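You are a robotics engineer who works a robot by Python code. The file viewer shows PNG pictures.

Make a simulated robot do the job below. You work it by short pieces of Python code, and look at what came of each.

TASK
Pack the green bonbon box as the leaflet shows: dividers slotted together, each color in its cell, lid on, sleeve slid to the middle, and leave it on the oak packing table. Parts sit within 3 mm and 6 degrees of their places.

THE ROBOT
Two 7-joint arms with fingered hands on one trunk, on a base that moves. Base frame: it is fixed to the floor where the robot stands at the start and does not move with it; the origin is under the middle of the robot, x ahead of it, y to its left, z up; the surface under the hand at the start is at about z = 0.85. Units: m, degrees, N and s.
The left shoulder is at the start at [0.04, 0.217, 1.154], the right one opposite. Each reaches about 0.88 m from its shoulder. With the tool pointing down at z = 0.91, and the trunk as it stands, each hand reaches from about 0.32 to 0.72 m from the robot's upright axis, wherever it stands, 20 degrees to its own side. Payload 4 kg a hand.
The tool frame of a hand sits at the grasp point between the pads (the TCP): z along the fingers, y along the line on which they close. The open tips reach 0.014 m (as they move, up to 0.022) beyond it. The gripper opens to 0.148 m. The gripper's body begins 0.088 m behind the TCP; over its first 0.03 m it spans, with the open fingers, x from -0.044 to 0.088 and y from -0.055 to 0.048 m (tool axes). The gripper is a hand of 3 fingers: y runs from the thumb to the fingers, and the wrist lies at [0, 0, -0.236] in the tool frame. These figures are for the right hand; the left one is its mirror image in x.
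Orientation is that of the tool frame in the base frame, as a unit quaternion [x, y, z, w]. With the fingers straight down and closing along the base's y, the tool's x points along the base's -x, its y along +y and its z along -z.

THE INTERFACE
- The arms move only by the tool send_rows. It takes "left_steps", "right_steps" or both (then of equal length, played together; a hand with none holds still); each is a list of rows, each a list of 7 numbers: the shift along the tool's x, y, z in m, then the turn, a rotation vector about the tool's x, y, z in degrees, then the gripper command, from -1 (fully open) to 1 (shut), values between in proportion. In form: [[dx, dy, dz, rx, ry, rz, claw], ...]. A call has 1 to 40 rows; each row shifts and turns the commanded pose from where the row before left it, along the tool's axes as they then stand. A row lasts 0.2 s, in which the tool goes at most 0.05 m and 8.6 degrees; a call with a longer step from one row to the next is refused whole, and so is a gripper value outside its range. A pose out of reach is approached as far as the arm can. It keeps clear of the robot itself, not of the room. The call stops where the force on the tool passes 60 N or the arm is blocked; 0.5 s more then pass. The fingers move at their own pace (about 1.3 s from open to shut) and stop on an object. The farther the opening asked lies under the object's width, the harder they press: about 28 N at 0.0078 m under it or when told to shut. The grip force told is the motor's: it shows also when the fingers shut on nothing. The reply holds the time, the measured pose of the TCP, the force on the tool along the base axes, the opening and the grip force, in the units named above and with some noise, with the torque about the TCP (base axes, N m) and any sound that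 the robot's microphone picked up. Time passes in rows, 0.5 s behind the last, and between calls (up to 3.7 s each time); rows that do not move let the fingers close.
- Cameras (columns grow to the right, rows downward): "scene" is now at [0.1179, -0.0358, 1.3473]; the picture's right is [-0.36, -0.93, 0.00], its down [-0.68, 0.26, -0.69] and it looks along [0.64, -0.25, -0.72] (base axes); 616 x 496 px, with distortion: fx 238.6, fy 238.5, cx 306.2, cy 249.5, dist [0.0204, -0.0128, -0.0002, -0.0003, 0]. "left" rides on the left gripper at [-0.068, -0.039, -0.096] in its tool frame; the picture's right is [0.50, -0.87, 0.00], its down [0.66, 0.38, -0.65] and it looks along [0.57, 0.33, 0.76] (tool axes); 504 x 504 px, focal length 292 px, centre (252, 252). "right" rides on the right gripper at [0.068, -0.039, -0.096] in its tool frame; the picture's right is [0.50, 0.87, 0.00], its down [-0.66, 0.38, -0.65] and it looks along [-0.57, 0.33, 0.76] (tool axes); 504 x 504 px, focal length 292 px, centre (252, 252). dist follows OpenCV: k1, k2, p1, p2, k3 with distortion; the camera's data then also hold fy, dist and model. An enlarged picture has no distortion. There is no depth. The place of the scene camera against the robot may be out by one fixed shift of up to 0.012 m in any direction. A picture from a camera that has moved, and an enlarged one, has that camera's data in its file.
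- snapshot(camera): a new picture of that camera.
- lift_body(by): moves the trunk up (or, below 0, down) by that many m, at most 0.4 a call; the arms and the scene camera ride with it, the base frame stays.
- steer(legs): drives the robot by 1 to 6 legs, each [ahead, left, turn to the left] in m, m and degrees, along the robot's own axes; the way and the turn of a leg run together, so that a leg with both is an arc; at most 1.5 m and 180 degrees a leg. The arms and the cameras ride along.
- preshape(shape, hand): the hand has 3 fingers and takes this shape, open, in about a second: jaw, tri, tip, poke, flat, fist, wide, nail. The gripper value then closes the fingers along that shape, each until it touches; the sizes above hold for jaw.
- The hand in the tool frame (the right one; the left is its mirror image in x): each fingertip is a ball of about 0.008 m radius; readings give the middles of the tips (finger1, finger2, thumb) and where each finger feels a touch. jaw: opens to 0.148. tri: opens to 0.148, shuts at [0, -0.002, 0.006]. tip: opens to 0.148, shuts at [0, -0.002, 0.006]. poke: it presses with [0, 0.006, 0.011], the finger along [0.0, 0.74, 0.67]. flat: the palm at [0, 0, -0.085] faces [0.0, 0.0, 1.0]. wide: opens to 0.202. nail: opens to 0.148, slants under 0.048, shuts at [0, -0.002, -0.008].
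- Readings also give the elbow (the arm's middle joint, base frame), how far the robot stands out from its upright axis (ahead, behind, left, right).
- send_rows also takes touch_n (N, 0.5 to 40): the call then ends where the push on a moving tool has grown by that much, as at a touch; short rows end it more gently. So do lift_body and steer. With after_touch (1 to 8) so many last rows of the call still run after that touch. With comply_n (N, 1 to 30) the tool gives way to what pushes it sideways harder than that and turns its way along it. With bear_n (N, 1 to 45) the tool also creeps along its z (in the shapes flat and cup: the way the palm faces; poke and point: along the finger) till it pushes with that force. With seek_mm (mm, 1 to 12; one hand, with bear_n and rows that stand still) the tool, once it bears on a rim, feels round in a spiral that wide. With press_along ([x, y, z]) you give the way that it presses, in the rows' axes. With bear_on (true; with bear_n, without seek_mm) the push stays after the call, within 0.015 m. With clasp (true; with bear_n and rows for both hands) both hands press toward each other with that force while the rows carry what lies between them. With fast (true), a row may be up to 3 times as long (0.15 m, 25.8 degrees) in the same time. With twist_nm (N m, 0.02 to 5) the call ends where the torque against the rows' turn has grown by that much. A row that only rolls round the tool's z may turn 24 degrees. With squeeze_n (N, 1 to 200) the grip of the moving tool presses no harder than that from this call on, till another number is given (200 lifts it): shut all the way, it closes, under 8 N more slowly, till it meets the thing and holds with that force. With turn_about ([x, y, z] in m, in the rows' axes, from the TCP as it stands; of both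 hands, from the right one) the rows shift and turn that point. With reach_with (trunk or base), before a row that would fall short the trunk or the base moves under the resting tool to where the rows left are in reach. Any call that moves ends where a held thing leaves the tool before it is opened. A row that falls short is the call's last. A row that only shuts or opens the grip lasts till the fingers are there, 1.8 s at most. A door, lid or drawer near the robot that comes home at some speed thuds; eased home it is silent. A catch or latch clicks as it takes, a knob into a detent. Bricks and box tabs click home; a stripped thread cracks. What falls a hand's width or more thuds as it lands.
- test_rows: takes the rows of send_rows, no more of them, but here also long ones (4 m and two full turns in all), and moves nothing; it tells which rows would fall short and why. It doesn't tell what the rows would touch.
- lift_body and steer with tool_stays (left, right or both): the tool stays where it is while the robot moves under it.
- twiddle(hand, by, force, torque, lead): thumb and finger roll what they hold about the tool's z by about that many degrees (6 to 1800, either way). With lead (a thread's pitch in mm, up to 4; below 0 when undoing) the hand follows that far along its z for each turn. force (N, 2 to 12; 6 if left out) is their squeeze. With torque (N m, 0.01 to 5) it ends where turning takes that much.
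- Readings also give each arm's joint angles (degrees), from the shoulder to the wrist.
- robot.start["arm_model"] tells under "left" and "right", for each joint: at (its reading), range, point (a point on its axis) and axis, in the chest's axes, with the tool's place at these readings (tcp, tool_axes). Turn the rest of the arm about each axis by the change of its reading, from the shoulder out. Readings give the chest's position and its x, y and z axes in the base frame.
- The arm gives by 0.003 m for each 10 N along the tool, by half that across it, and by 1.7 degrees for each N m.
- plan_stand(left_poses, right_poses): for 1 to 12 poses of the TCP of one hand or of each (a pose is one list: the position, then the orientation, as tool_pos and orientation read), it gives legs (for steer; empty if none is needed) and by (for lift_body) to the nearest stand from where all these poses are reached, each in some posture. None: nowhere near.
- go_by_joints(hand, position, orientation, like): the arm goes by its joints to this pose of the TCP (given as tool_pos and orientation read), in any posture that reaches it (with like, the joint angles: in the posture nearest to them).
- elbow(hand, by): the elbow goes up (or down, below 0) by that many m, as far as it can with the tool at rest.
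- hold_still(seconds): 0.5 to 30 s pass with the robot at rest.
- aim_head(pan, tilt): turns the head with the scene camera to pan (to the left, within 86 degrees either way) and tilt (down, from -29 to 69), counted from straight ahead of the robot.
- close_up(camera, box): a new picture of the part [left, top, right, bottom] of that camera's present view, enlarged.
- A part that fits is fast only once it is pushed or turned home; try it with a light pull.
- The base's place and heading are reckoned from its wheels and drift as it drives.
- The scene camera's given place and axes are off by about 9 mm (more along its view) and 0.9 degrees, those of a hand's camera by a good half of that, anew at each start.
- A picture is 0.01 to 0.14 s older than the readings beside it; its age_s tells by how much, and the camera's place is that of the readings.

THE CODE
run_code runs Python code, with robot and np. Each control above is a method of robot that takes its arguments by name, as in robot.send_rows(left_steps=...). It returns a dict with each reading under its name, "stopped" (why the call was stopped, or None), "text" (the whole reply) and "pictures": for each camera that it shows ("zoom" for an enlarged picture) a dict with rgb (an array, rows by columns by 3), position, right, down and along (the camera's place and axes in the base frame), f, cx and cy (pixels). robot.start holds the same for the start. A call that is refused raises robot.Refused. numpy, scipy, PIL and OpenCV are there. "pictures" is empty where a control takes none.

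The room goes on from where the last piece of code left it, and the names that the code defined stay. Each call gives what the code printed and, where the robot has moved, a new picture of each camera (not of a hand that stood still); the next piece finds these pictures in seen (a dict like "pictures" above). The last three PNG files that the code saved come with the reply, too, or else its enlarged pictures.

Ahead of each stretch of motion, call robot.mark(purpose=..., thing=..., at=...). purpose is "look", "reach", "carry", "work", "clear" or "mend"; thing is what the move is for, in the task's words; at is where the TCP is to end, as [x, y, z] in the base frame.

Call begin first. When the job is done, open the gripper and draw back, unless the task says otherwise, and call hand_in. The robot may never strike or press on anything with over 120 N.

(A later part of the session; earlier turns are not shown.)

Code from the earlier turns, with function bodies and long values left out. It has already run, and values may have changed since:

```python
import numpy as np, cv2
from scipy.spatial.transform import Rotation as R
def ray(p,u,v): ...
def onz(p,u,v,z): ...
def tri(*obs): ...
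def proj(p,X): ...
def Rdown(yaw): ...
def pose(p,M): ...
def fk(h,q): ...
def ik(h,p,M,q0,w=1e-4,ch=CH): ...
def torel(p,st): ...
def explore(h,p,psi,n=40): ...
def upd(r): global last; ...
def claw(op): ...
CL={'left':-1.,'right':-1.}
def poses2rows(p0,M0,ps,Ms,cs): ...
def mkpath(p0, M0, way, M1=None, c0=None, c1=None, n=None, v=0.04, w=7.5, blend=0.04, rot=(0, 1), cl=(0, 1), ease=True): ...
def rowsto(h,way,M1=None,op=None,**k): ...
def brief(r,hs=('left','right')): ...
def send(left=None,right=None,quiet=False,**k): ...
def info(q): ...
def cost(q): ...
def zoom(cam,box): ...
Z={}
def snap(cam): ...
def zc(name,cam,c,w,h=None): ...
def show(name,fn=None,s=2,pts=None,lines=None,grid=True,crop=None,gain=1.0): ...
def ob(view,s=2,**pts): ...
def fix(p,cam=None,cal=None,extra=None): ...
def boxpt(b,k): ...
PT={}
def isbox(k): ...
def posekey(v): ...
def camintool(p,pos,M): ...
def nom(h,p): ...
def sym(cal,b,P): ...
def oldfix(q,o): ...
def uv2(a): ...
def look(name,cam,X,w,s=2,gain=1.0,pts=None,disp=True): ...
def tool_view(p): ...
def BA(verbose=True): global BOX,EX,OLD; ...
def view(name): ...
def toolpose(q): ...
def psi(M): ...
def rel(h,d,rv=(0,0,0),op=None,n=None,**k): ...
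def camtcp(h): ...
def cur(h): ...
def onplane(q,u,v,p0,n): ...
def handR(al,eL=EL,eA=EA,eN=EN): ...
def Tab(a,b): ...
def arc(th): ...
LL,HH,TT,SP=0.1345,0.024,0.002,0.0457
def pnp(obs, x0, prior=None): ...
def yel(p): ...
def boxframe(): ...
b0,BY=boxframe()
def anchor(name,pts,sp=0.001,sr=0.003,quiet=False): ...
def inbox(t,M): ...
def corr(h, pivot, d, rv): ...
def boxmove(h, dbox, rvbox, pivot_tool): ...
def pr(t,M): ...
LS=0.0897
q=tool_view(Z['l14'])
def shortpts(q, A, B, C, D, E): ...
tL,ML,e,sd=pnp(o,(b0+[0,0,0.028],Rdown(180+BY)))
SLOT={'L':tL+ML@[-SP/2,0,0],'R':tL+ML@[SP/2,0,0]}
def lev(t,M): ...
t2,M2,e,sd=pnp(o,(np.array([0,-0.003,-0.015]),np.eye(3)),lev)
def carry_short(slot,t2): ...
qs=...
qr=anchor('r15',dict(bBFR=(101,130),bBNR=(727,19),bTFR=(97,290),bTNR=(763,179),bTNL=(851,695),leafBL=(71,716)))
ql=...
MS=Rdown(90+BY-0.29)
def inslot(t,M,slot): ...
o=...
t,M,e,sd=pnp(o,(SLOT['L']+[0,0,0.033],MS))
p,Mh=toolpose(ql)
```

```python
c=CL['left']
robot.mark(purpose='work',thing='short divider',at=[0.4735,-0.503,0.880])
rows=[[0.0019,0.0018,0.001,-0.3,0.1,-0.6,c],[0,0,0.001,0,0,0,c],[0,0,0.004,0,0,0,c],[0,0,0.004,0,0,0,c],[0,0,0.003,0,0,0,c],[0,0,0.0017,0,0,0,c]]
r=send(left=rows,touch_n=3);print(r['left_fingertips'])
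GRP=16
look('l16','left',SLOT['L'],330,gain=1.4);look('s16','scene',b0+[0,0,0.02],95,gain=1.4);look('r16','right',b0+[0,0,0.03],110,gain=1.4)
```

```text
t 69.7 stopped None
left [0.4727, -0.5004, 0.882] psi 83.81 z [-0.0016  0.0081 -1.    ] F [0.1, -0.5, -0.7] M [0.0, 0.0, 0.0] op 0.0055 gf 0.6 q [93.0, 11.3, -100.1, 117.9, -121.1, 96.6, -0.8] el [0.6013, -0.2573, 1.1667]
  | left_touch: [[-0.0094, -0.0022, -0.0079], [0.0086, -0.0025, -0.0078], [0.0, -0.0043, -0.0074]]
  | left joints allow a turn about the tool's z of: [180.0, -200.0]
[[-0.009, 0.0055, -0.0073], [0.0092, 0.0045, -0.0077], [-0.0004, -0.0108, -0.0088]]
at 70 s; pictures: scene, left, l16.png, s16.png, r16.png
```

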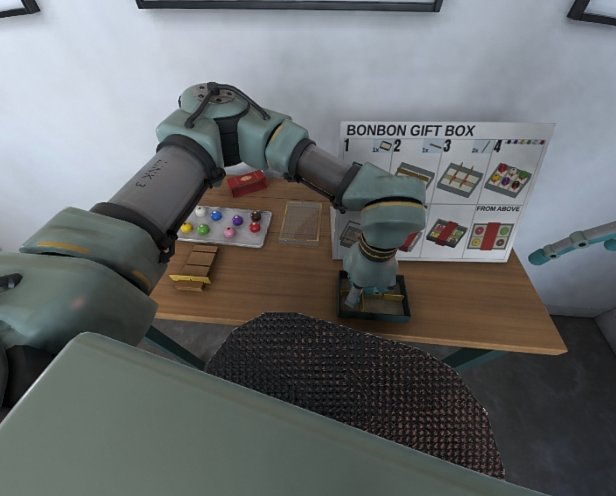

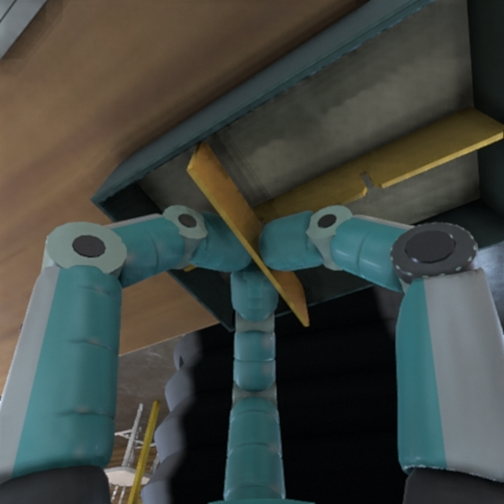

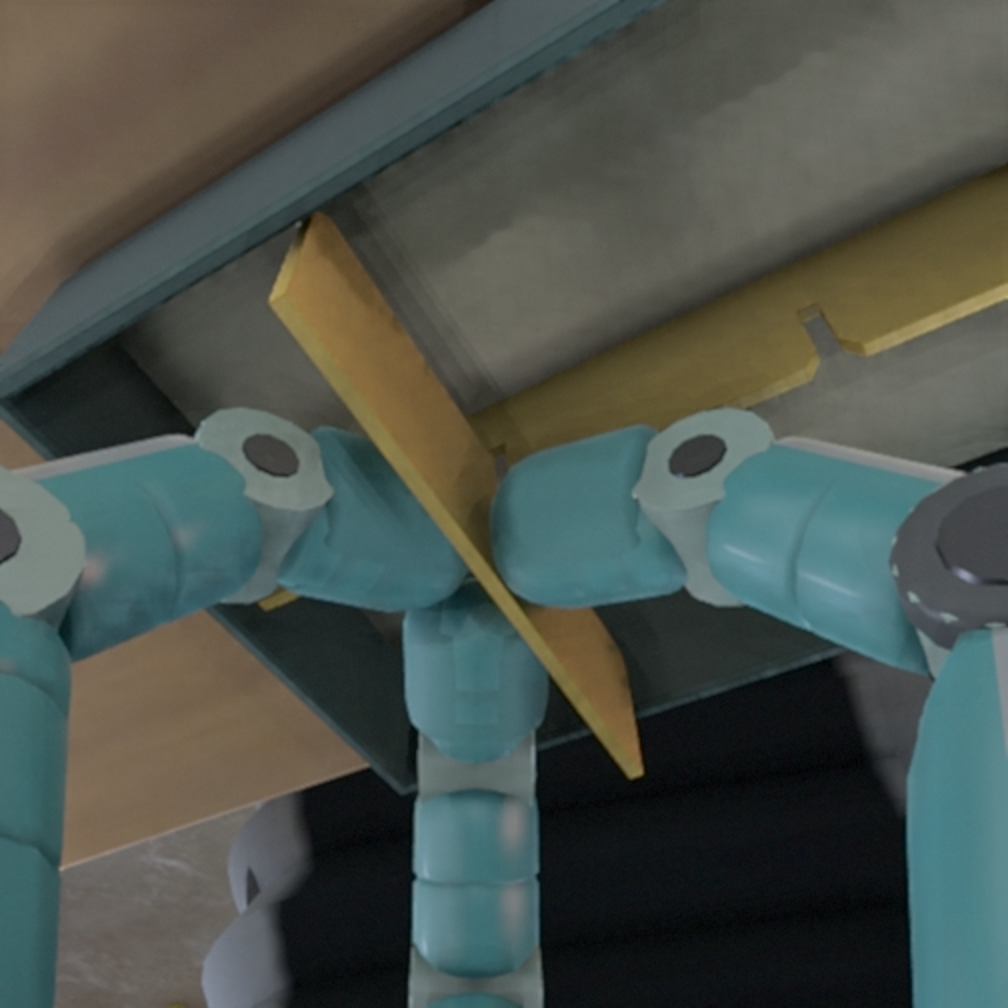

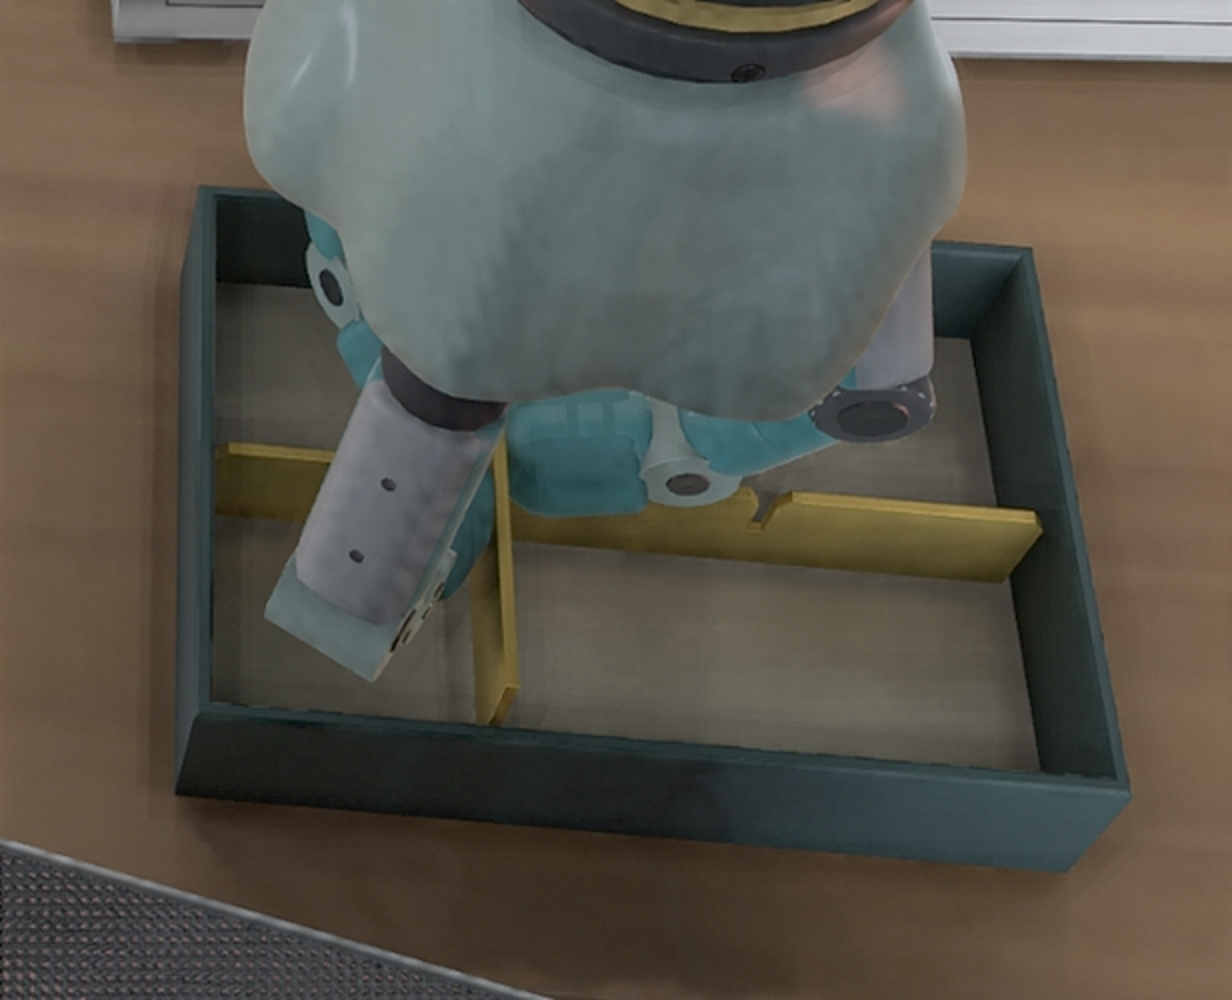

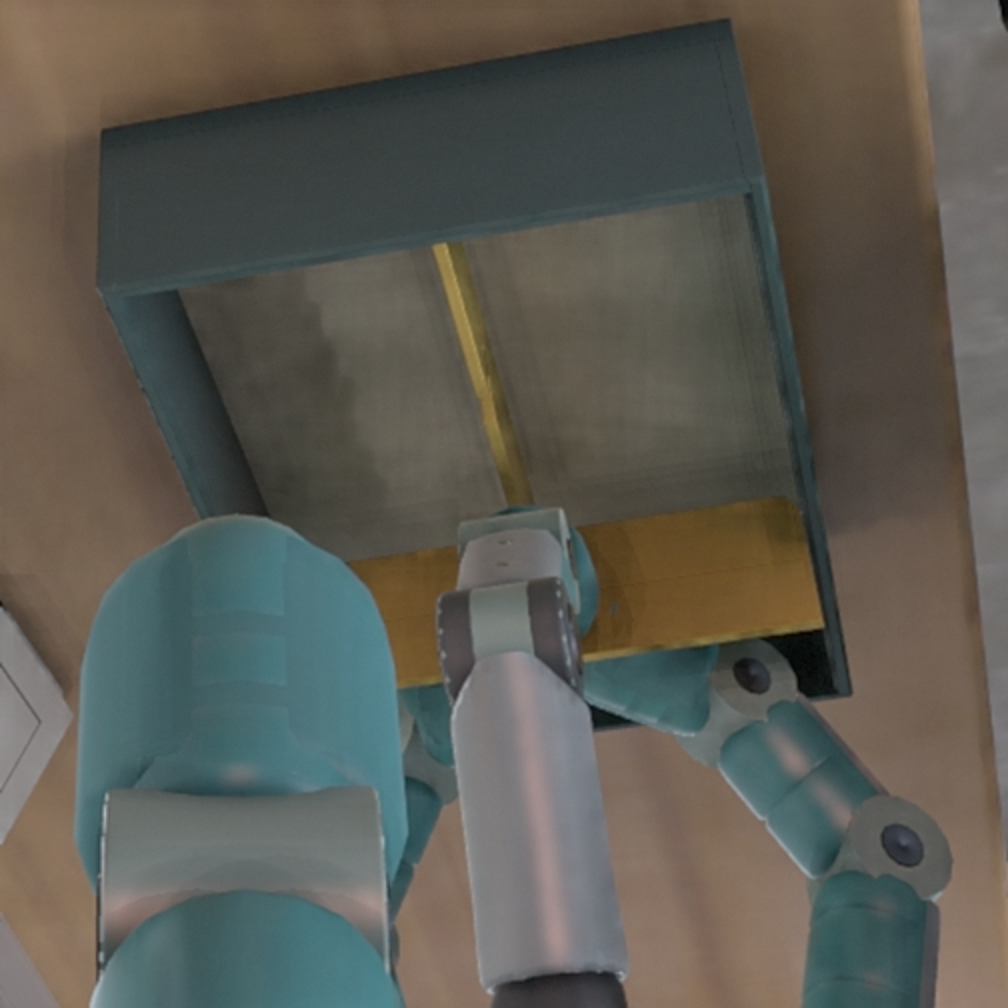

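```python
ql=anchor('l16',dict(bBFL=(63,283),bTNL=(404,795),sRb=(807,309),sLb=(495,450)),sp=0.0015,sr=0.005)
o=[(qs,(LS/2,.001,0),(506,685)),(qs,(LS/2,-.001,0),(519,686)),
   (qr,(LS/2,.001,0),(824,629)),(qr,(LS/2-.002,-.001,HH),(783,497)),(qr,(LS/2,-.001,HH-.003),(799,510)),
   (ql,(-LS/2,.001,0),(269,303)),(ql,(-LS/2,-.001,0),(284,298)),(ql,(LS/2,.001,0),(632,779)),(ql,(LS/2,-.001,0),(644,775)),(ql,(-LS/2+.002,-.001,HH),(329,216)),(ql,(LS/2,-.001,HH-.003),(625,663))]
t,M,e,sd=pnp(o,(SLOT['L']+[0,0,0.018],MS));print(e,sd);print('top',inslot(t,M,'L'),'bridge',inslot(t+M@[0,0,.012],M,'L')[0])
p,Mh=toolpose(ql);print('hand',inslot(p,Mh,'L'),'in hand',Mh.T@(t-p),R.from_matrix(Mh.T@M).as_rotvec(degrees=True))
```

```text
l16 extra [ 0.4 -0.6 -0.1 -5.  -2.  -2.6] res [ 0.2  1.3 -1.8  0.3  0.  -0.4  1.2 -1.1]
[ 0.1 -0.4  0.3 -0.3 -2.6 -1.5 -1.  -1.3 -1.5 -1.1 -0.1  1.1  0.6 -1.1 -1.1 -0.1 -1.1  0.1  0.5  2.1  0.4  4.2] [0.0001 0.0001 0.0003 0.0094 0.005  0.0028]
top (array([ 0.0008,  0.0015, -0.0161]), array([-0.2748,  0.3816, -0.3967])) bridge [ 0.0008  0.0015 -0.0041]
hand (array([ 0.001 ,  0.0042, -0.0012]), array([-0.7971,  0.3031, -0.5331])) in hand [-0.0002 -0.0026 -0.0149] [0.5215 0.08   0.1383]
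at 70 s; pictures: none, as the robot has not moved
```

```python
c=CL['left'];o_=claw(0.0125)
rows=[[-0.0005,-0.0013,0.0003,0,0,0,c],[0,0,0,0,0,0,c],[0,0,0,0,0,0,c],[0,0,0,0,0,0,c],[0,0,0,0,0,0,o_],[0,0,0,0,0,0,o_]]
r=send(left=rows);print(r['left_fingertips'])
GRP=17
look('l17','left',SLOT['L'],330,gain=1.4);look('s17','scene',b0+[0,0,0.02],95,gain=1.4);look('r17','right',b0+[0,0,0.03],110,gain=1.4)
```

```text
t 71.6 stopped None
left [0.4736, -0.5002, 0.881] psi 83.81 z [-0.0016  0.0081 -1.    ] F [-0.1, 0.9, -1.4] M [0.01, -0.02, 0.02] op 0.0121 gf 0.0 q [92.9, 11.3, -100.1, 117.8, -121.1, 96.6, -0.8] el [0.6013, -0.2592, 1.1677]
  | left joints allow a turn about the tool's z of: [180.0, -200.0]
[[-0.012, 0.0076, -0.0082], [0.0114, 0.0069, -0.0084], [0.0, -0.0147, -0.0078]]
at 72 s; pictures: scene, left, l17.png, s17.png, r17.png
```

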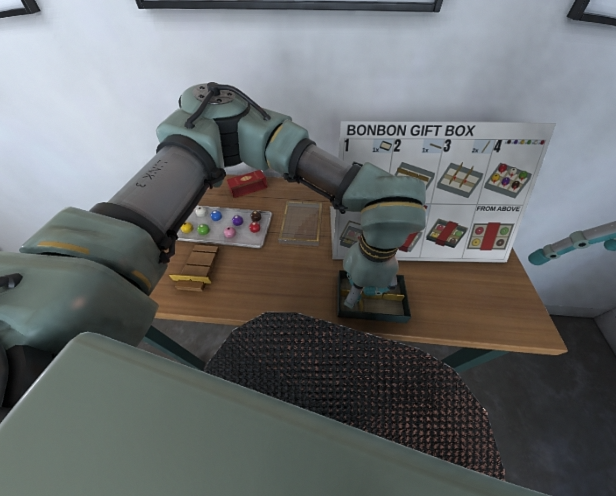

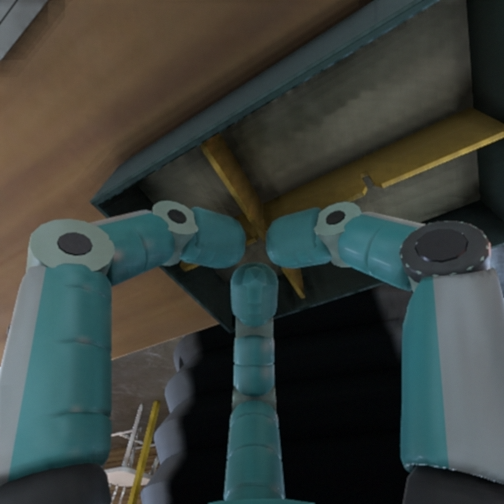

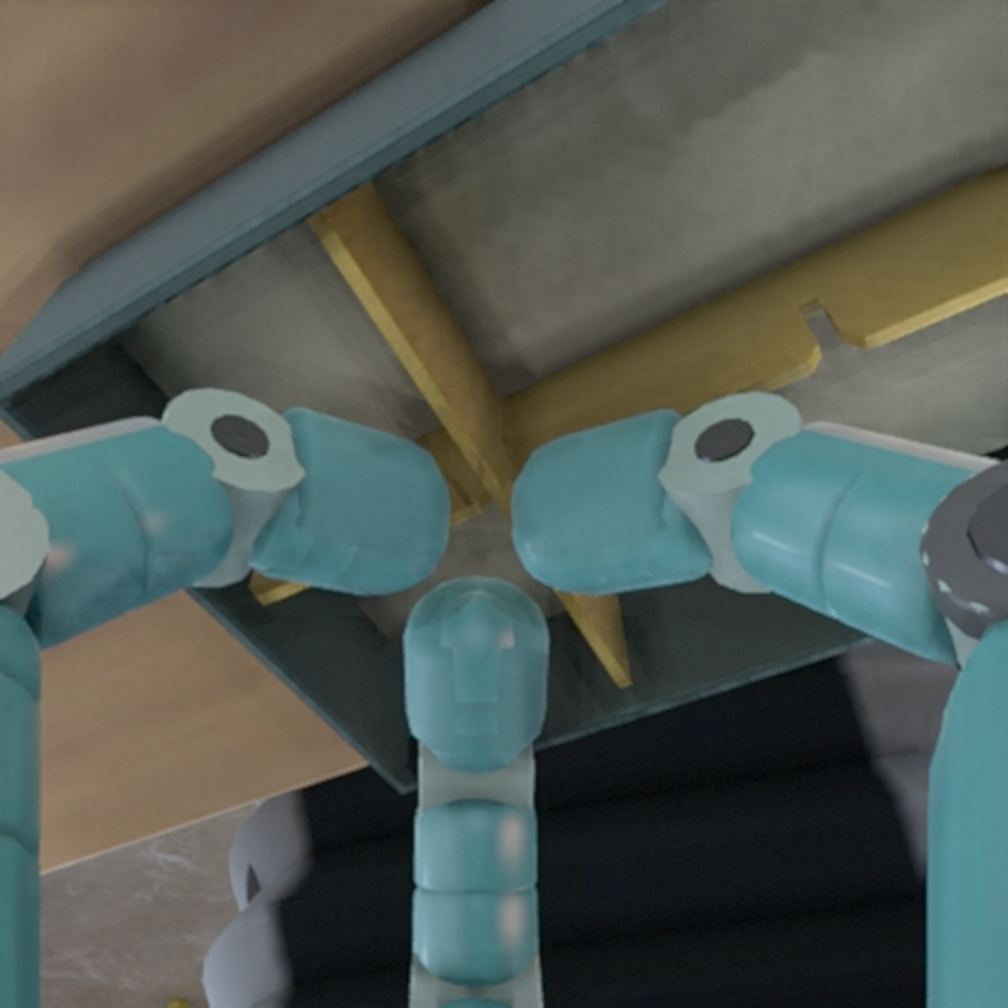

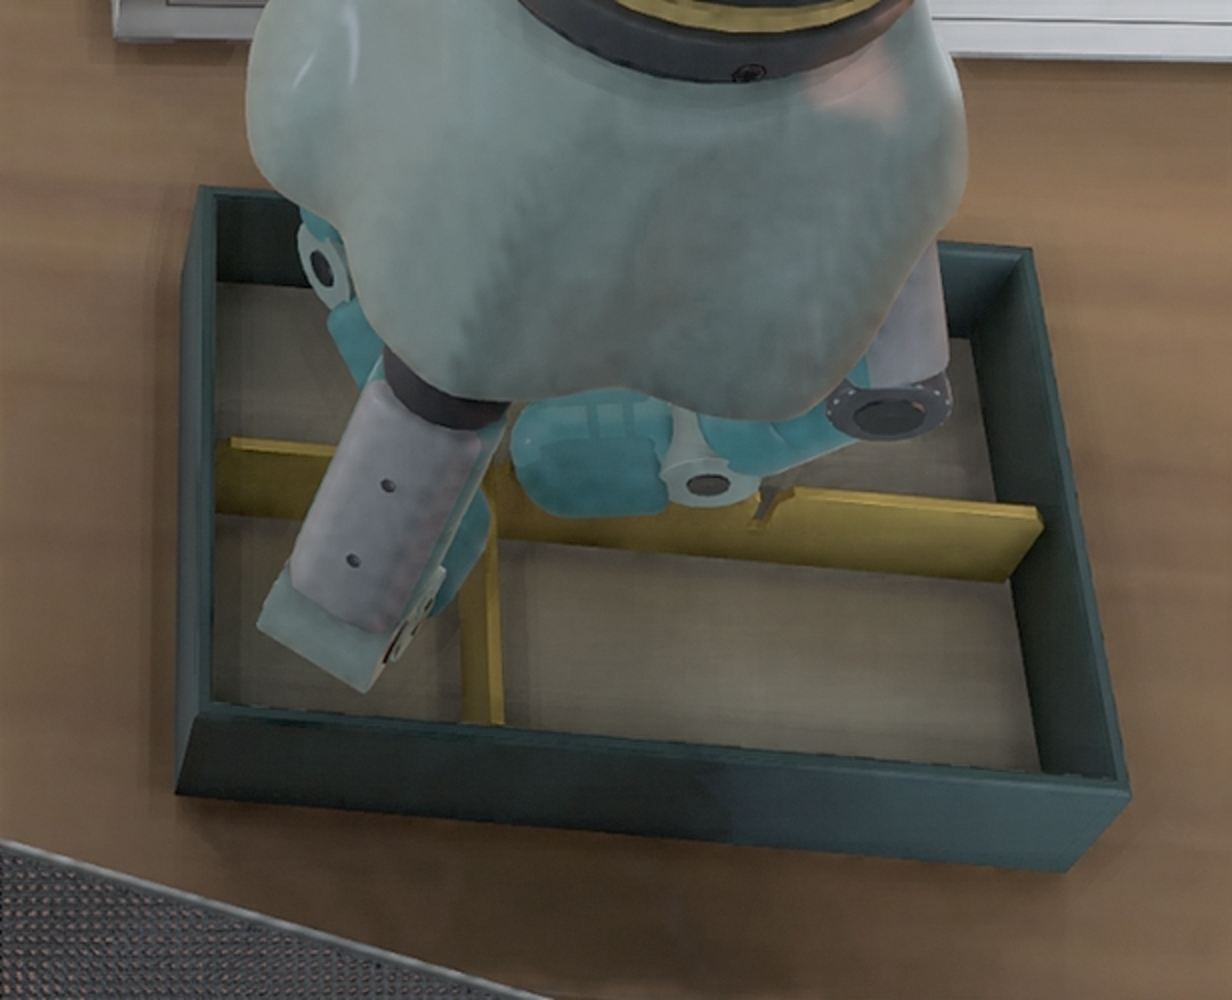

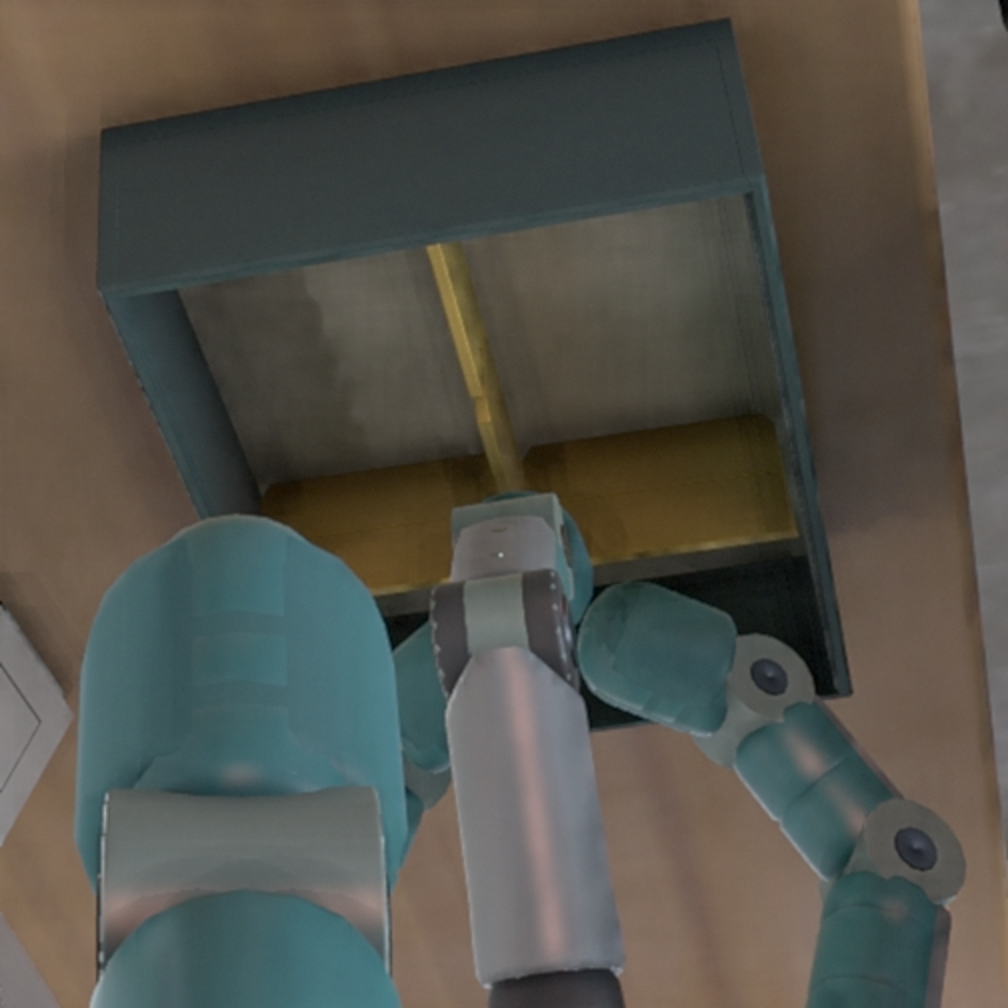

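```python
s2c=(PT['s2L']+PT['s2R'])/2;dv=PT['s2L']-PT['s2R'];PS=np.degrees(np.arctan2(dv[1],dv[0]))+90;print(s2c,PS,np.linalg.norm(dv))
g=s2c+0.003*uv2(PS)+[0,0,-0.015]
robot.mark(purpose='reach',thing='short divider',at=list(map(float,g)))
p,M=cur('left')
rows=rowsto('left',[p+[0,0,0.045],g+[0,0,0.06],g+[0,0,0.023]],Rdown(PS),op=0.024,v=0.045,w=8.3,blend=0.03,rot=(0.08,0.9),cl=(0.2,0.3))
r=send(left=rows);print(r['left_fingertips'])
GRP=18
look('l18','left',s2c,400,gain=1.3);look('s18','scene',b0+[0,0,0.02],95,gain=1.4);look('r18','right',b0+[0,0,0.02],100,gain=1.4)
for k in ('s2L','s2R','rFL','rFR','rNL'): print(k,(proj(fix(Z['l18']),PT[k])[0]*2).round(0))
```

```text
[ 0.519  -0.1272  0.88  ] 173.85613343488797 0.08979694279762648
t 74.9 stopped None
left [0.5038, -0.2501, 0.9254] psi 147.13 z [ 0.0008  0.0027 -1.    ] F [0.3, 0.9, -0.2] M [-0.02, 0.03, 0.0] op 0.0237 gf 0.0 q [94.8, 58.0, -93.6, 144.5, -122.5, 107.2, 37.5] el [0.5377, 0.0277, 1.1687]
  | left hand out of reach, approached as far as the arm can: row 11 (row 11: joint 4 at its end (1 is at the shoulder); short by 0.011 m and 3.0 degrees)
  | left joints allow a turn about the tool's z of: [220.0, -170.0]
[[-0.0175, 0.0095, -0.0081], [0.0168, 0.0102, -0.0079], [0.0002, -0.02, -0.0081]]
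s2L [-414. -180.]
s2R [278. 241.]
rFL [ -226. -1535.]
rFR [ 455. -732.]
rNL [-158.   55.]
at 75 s; pictures: scene, left, l18.png, s18.png, r18.png
```

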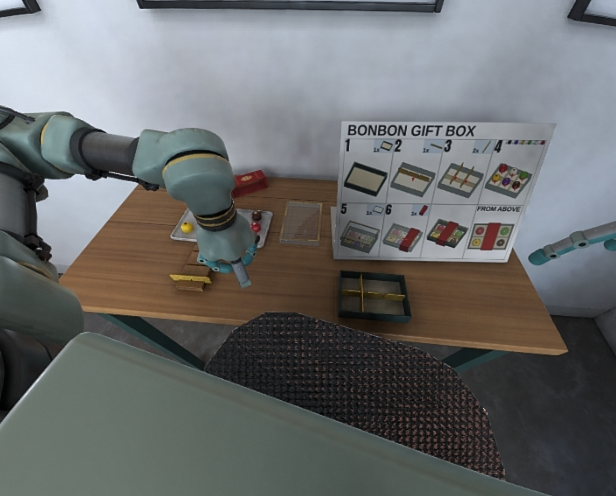

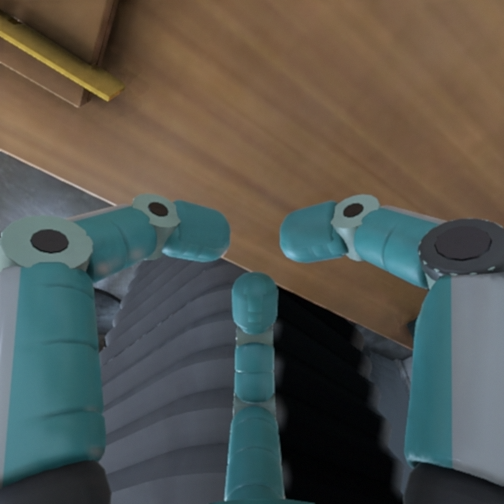

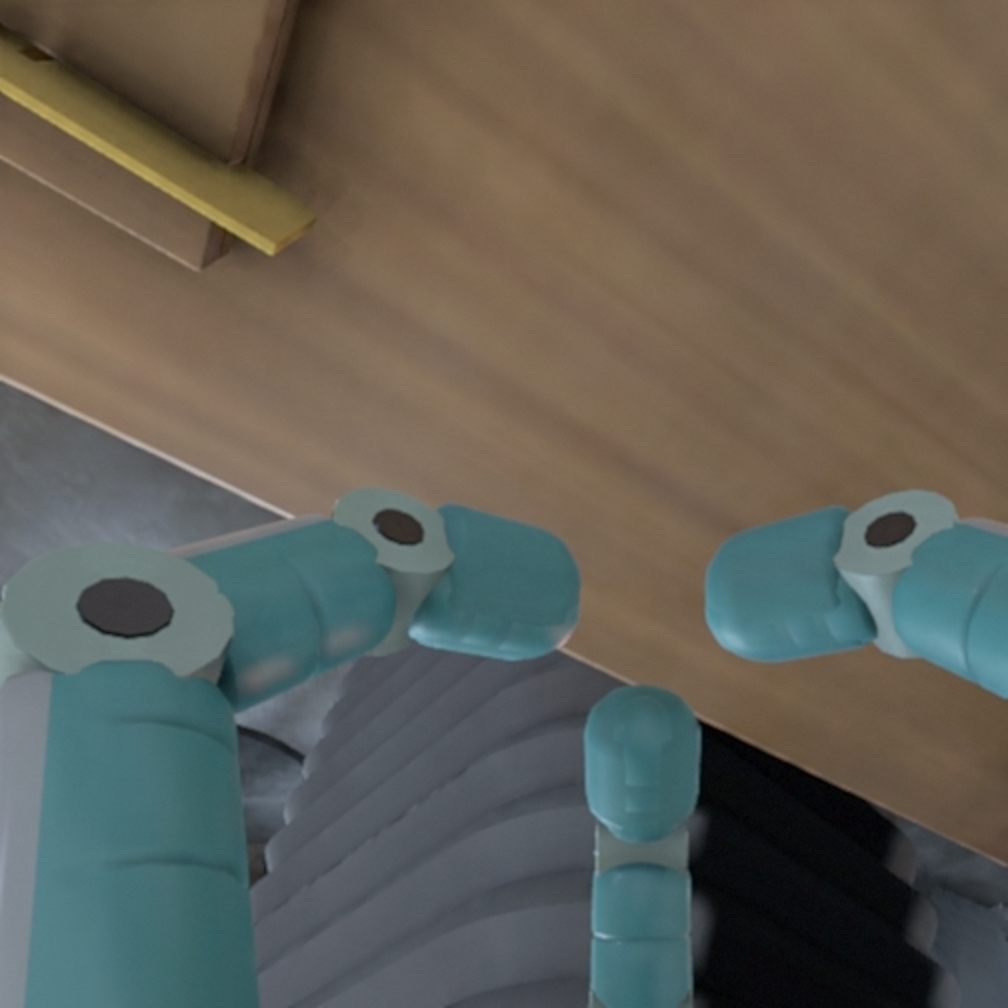

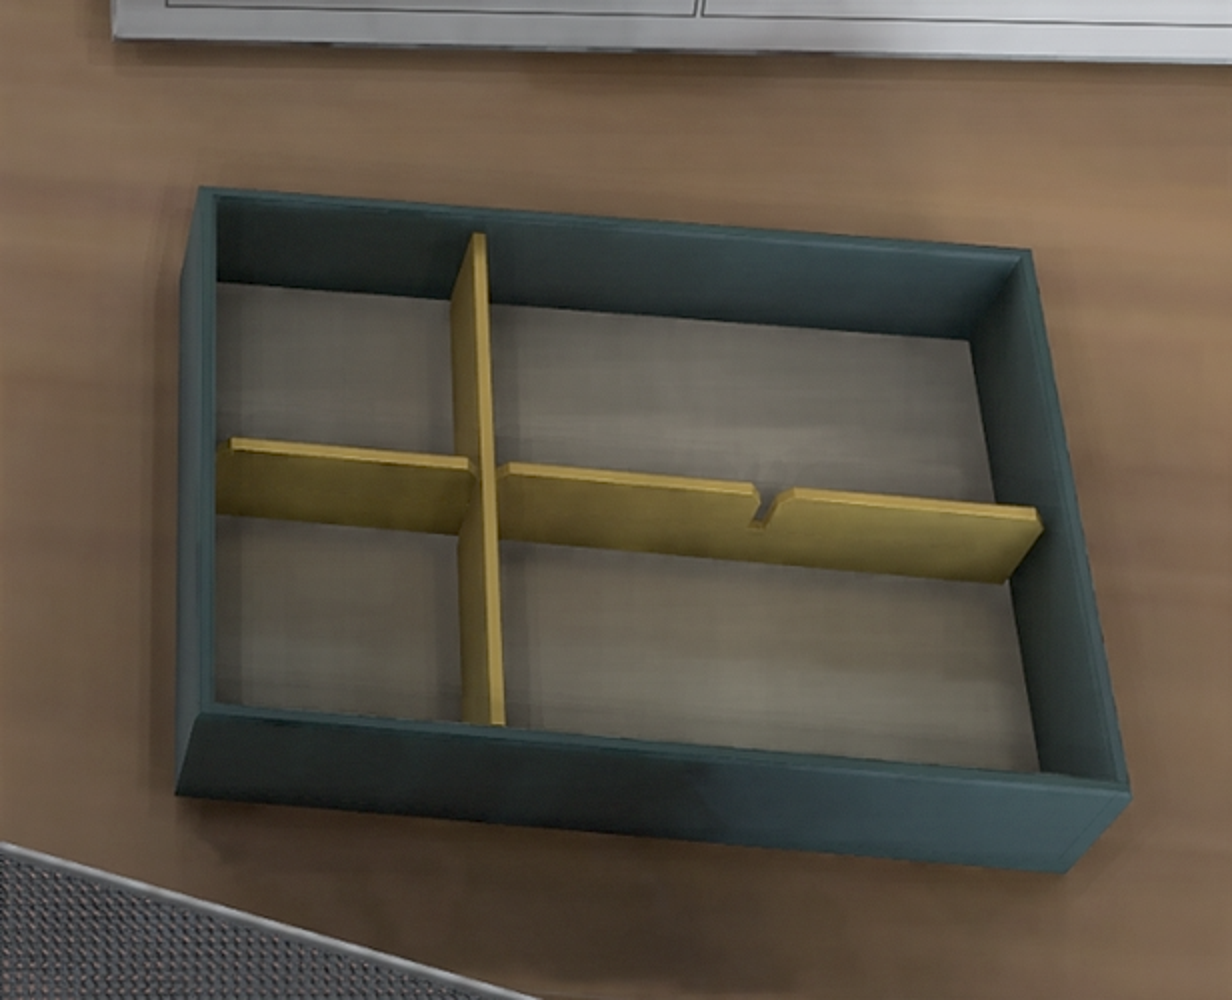

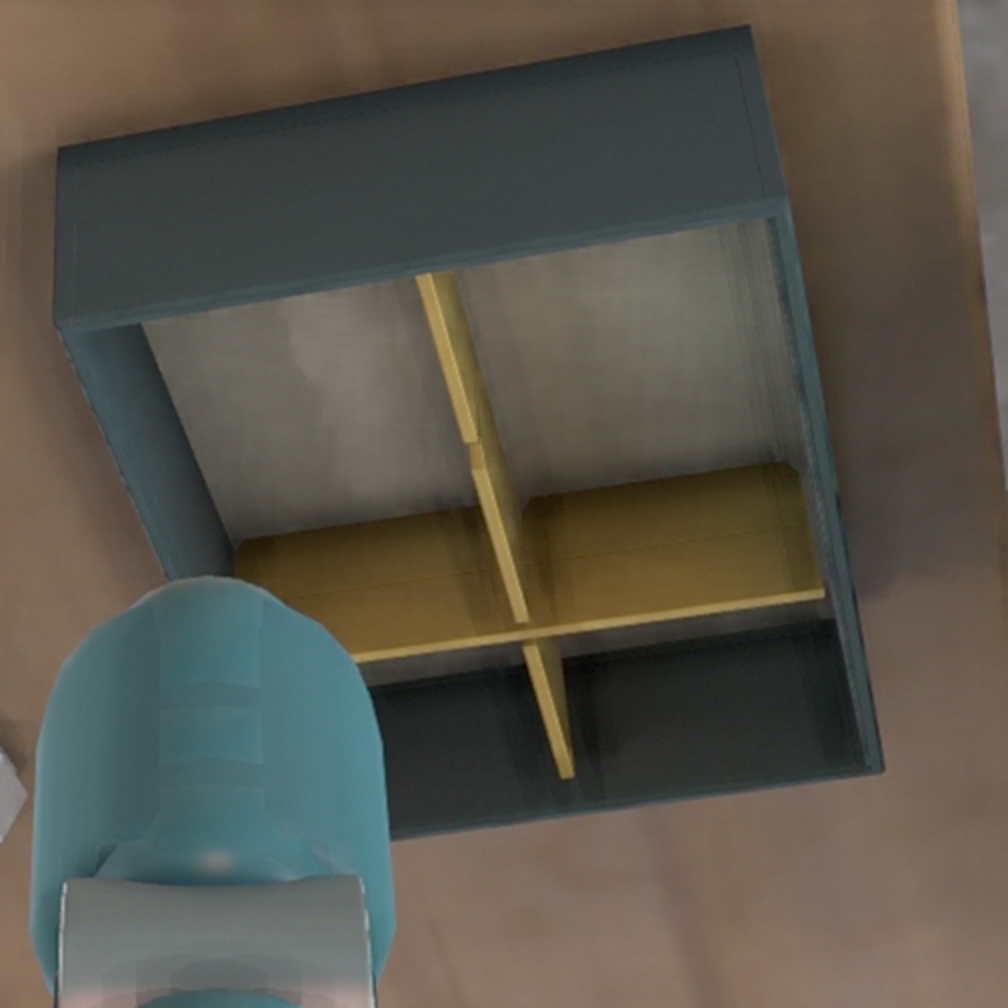

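```python
def ok(**k):
    t=robot.test_rows(**{h+'_steps':v for h,v in k.items()});good='every row is in reach' in t['text']
    if not good: print(t['text'])
    return good
rows=rowsto('left',[[0.535,-0.19,0.922],g+[0.003,0,0.04],g+[0,0,0.023]],Rdown(PS),v=0.035,w=8,blend=0.03,rot=(0,0.75))
if ok(left=rows):
    r=send(left=rows);print(r['left_fingertips'])
    GRP=19
    look('l19','left',s2c,400,gain=1.3)
    for k in ('s2L','s2R','rFL','rFR','rNL'): print(k,(proj(fix(Z['l19']),PT[k])[0]*2).round(0))
```

```text
t 76.8 stopped None
left [0.5164, -0.1261, 0.8892] psi 173.84 z [-0.0002 -0.0028 -1.    ] F [1.1, 0.4, -0.4] M [-0.02, -0.02, -0.02] op 0.0235 gf 0.0 q [89.2, 84.2, -97.0, 142.0, -128.3, 102.6, 38.1] el [0.4165, 0.1364, 1.1555]
  | left joints allow a turn about the tool's z of: [210.0, -130.0]
[[-0.0175, 0.0095, -0.0081], [0.0168, 0.0102, -0.0079], [0.0002, -0.02, -0.0081]]
s2L [354. 283.]
s2R [605. 653.]
rFL [1088.  -61.]
rFR [1096.  334.]
rNL [329. 378.]
at 77 s; pictures: scene, left, l19.png
```

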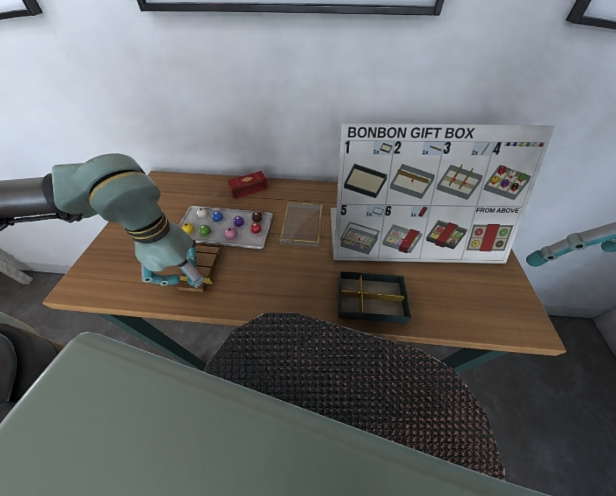

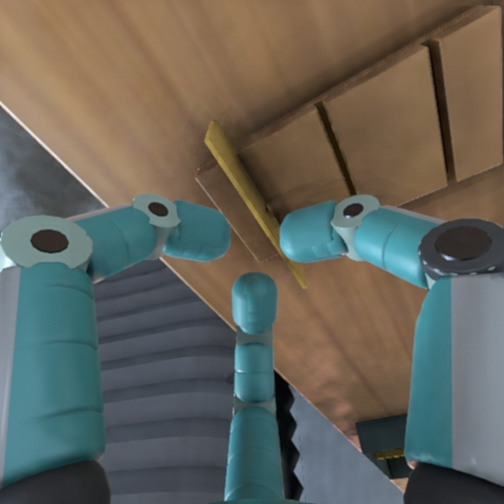

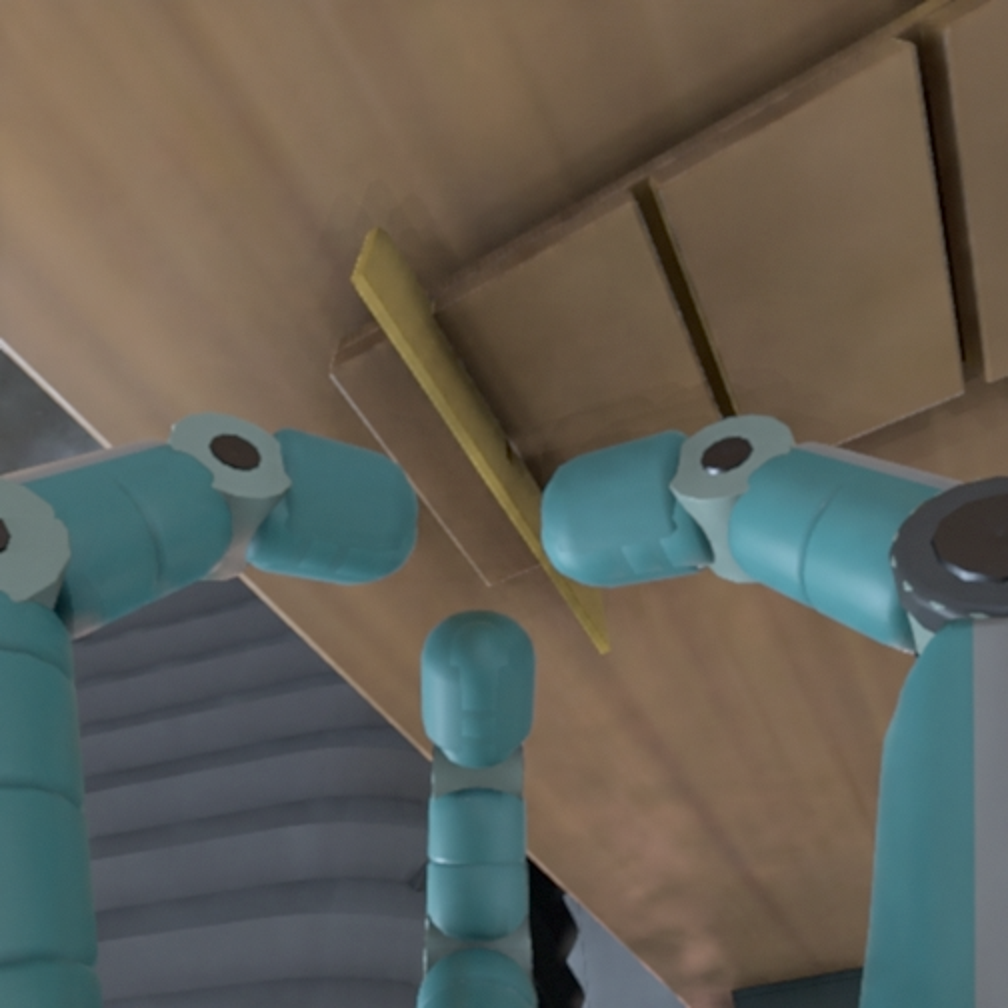

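```python
qv=anchor('l19',dict(s2L=(358,279),s2R=(605,652),rNL=(331,373)))
p,M=toolpose(qv);a,b=M.T@(PT['s2L']-p),M.T@(PT['s2R']-p);print(a,b,p)
m=(a+b)/2;yaw=np.degrees(np.arctan2(b[1]-a[1],b[0]-a[0]));print(m,yaw)
d=m-np.array([0,-0.003,-0.015]);print(d)
assert np.abs(d[:2]).max()<0.004 and 0.02<d[2]<0.03
rows=mkpath(np.zeros(3),np.eye(3),[d*[1,1,0.4],d],R.from_rotvec([0,0,yaw],degrees=True).as_matrix(),CL['left'],CL['left'],n=5,rot=(0,0.5),blend=0.005)
rows+=[[0,0,0,0,0,0,claw(o)] for o in (0.012,0.006)]
if ok(left=rows):
    r=send(left=rows,squeeze_n=3);print(r['left_fingertips'])
    GRP=20
    look('l20','left',s2c,300,gain=1.3)
```

```text
l19 extra [-0.4  0.5 -0.  -0.4  0.8 -2.8] res [-0.4 -0.2  0.5 -0.5 -0.1  0.8]
[-0.0441 -0.0047  0.0089] [ 0.0457 -0.0046  0.0088] [ 0.5145 -0.1259  0.8888]
[ 0.0008 -0.0046  0.0088] 0.0404744618608599
[ 0.0008 -0.0016  0.0238]
t 80.2 stopped None
left [0.5184, -0.1289, 0.8656] psi 173.84 z [ 0.0013 -0.0015 -1.    ] F [1.5, 0.1, 0.7] M [0.0, -0.01, 0.0] op 0.0078 gf 2.9 q [85.5, 83.0, -98.7, 140.9, -130.9, 98.4, 40.6] el [0.4244, 0.134, 1.1477]
  | left_touch: [[-0.0089, -0.0024, -0.0086], [0.0077, -0.0019, -0.0097], [-0.0001, -0.0041, -0.0094]]
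  | left joints allow a turn about the tool's z of: [210.0, -130.0]
[[-0.0089, 0.005, -0.0106], [0.0086, 0.0053, -0.0094], [-0.0003, -0.0107, -0.0097]]
at 80 s; pictures: scene, left, l20.png
```

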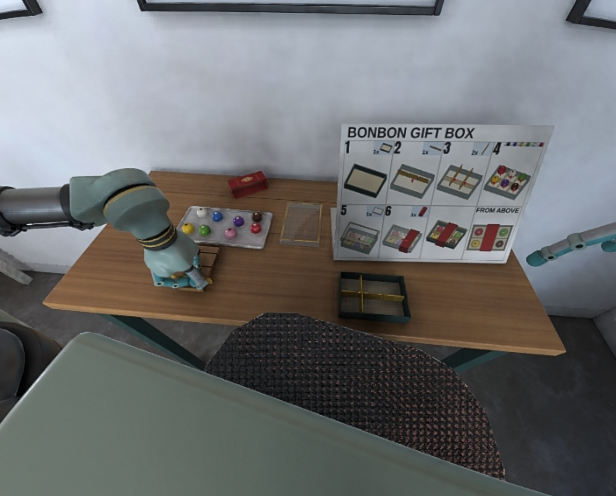

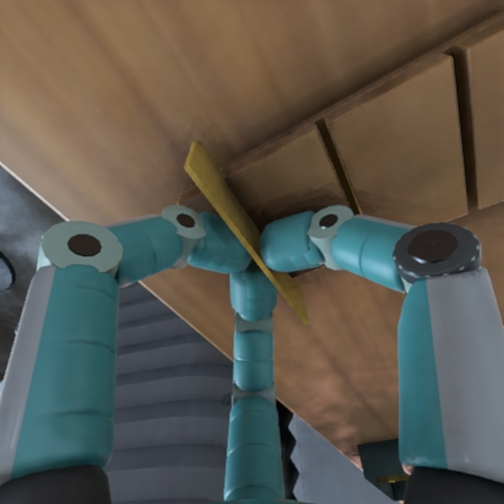

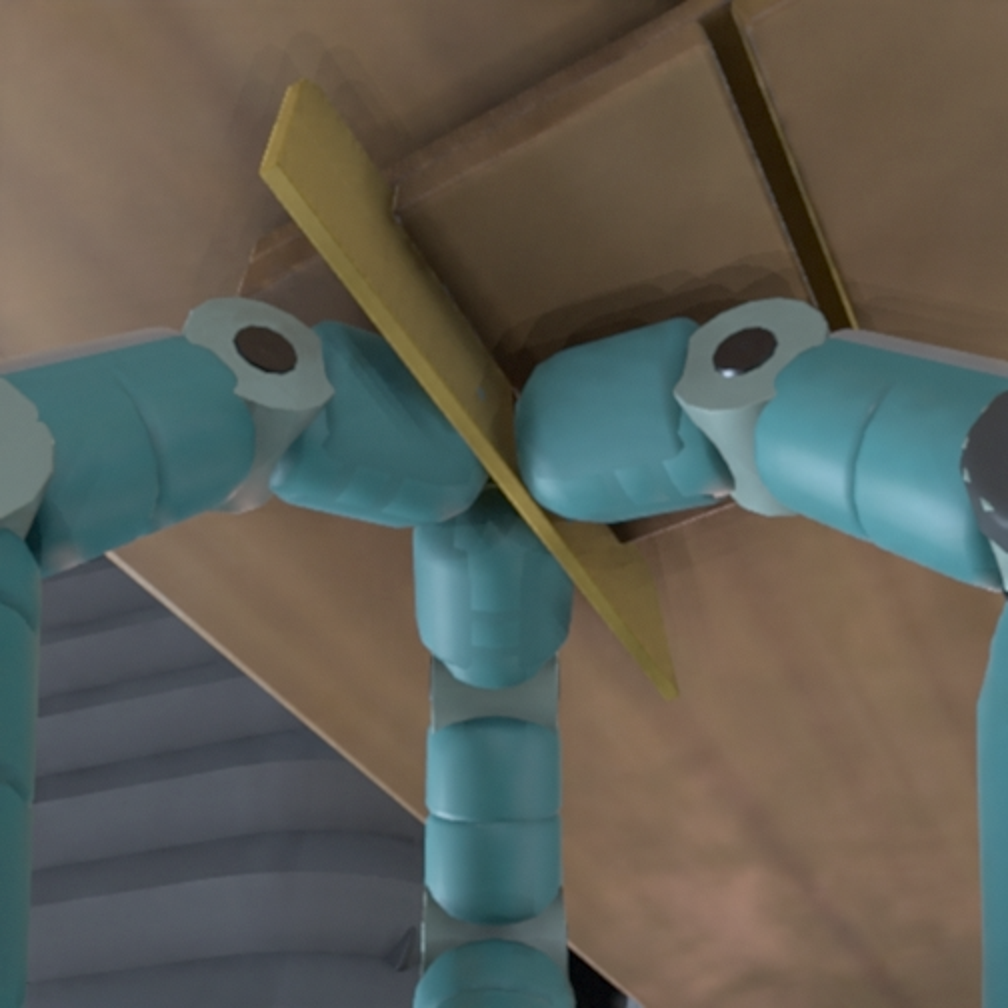

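```python
q=tool_view(Z['l20'])
o=shortpts(q,(259,172),(275,168),(0,0),(668,700),(678,695));o=o[:2]+o[3:]
t2,M2,e,sd=pnp(o,(np.array([0,-0.003,-0.015]),np.eye(3)),lev);print('in hand',t2,R.from_matrix(M2).as_rotvec(degrees=True),e)
assert t2[2]<-0.0135
p,M=cur('left');c=CL['left'];Mt=Rdown(90+BY-0.29)
tg=SLOT['R']+[-0.0008,0.0008,0.0095]-Mt@(t2+[0,0,HH])
rows=[[0,0,-0.004,0,0,0,c],[0,0,-0.008,0,0,0,c]];p1=p+[0,0,0.012]
rows+=mkpath(p1,M,[p1+[0.004,0,0.035],[0.535,-0.21,0.922],[0.52,-0.33,0.925],tg+[0,0,0.028],tg],Mt,c,c,v=0.044,w=8,blend=0.04,rot=(0.1,0.88))
if ok(left=rows):
    robot.mark(purpose='carry',thing='short divider',at=list(map(float,tg-[0,0,0.016])))
    r=send(left=rows);print(len(rows),r['left_fingertips']);p,M=cur('left');print(p,tg)
    GRP=21
    look('l21','left',SLOT['R'],380,gain=1.4);look('s21','scene',b0+[0,0,0.02],95,gain=1.4);look('r21','right',b0+[0,0,0.03],110,gain=1.4)
```

```text
in hand [-0.0014 -0.0028 -0.0149] [ 0.1296  0.0027 -0.4149] [-0.5  1.7  0.5 -1.7 -0.9 -0.2  0.8  0.2  0.1  0. ]
t 85.2 stopped None
left [0.465, -0.5476, 0.8974] psi 83.46 z [-0.004   0.0002 -1.    ] F [-0.9, 0.1, 0.7] M [0.0, -0.04, 0.04] op 0.0051 gf 0.6 q [94.9, 4.5, -98.1, 110.5, -117.6, 96.9, -2.2] el [0.588, -0.3016, 1.178]
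  | left_touch: [[-0.0097, -0.0023, -0.0076], [0.0088, -0.0026, -0.0077], [-0.0004, -0.0037, -0.0076]]
  | left joints allow a turn about the tool's z of: [170.0, -200.0]
20 [[-0.0097, 0.0061, -0.0078], [0.009, 0.0048, -0.0081], [-0.0002, -0.0109, -0.0077]]
[ 0.4631 -0.548   0.8957] [ 0.4662 -0.5475  0.897 ]
at 85 s; pictures: scene, left, l21.png, s21.png, r21.png
```

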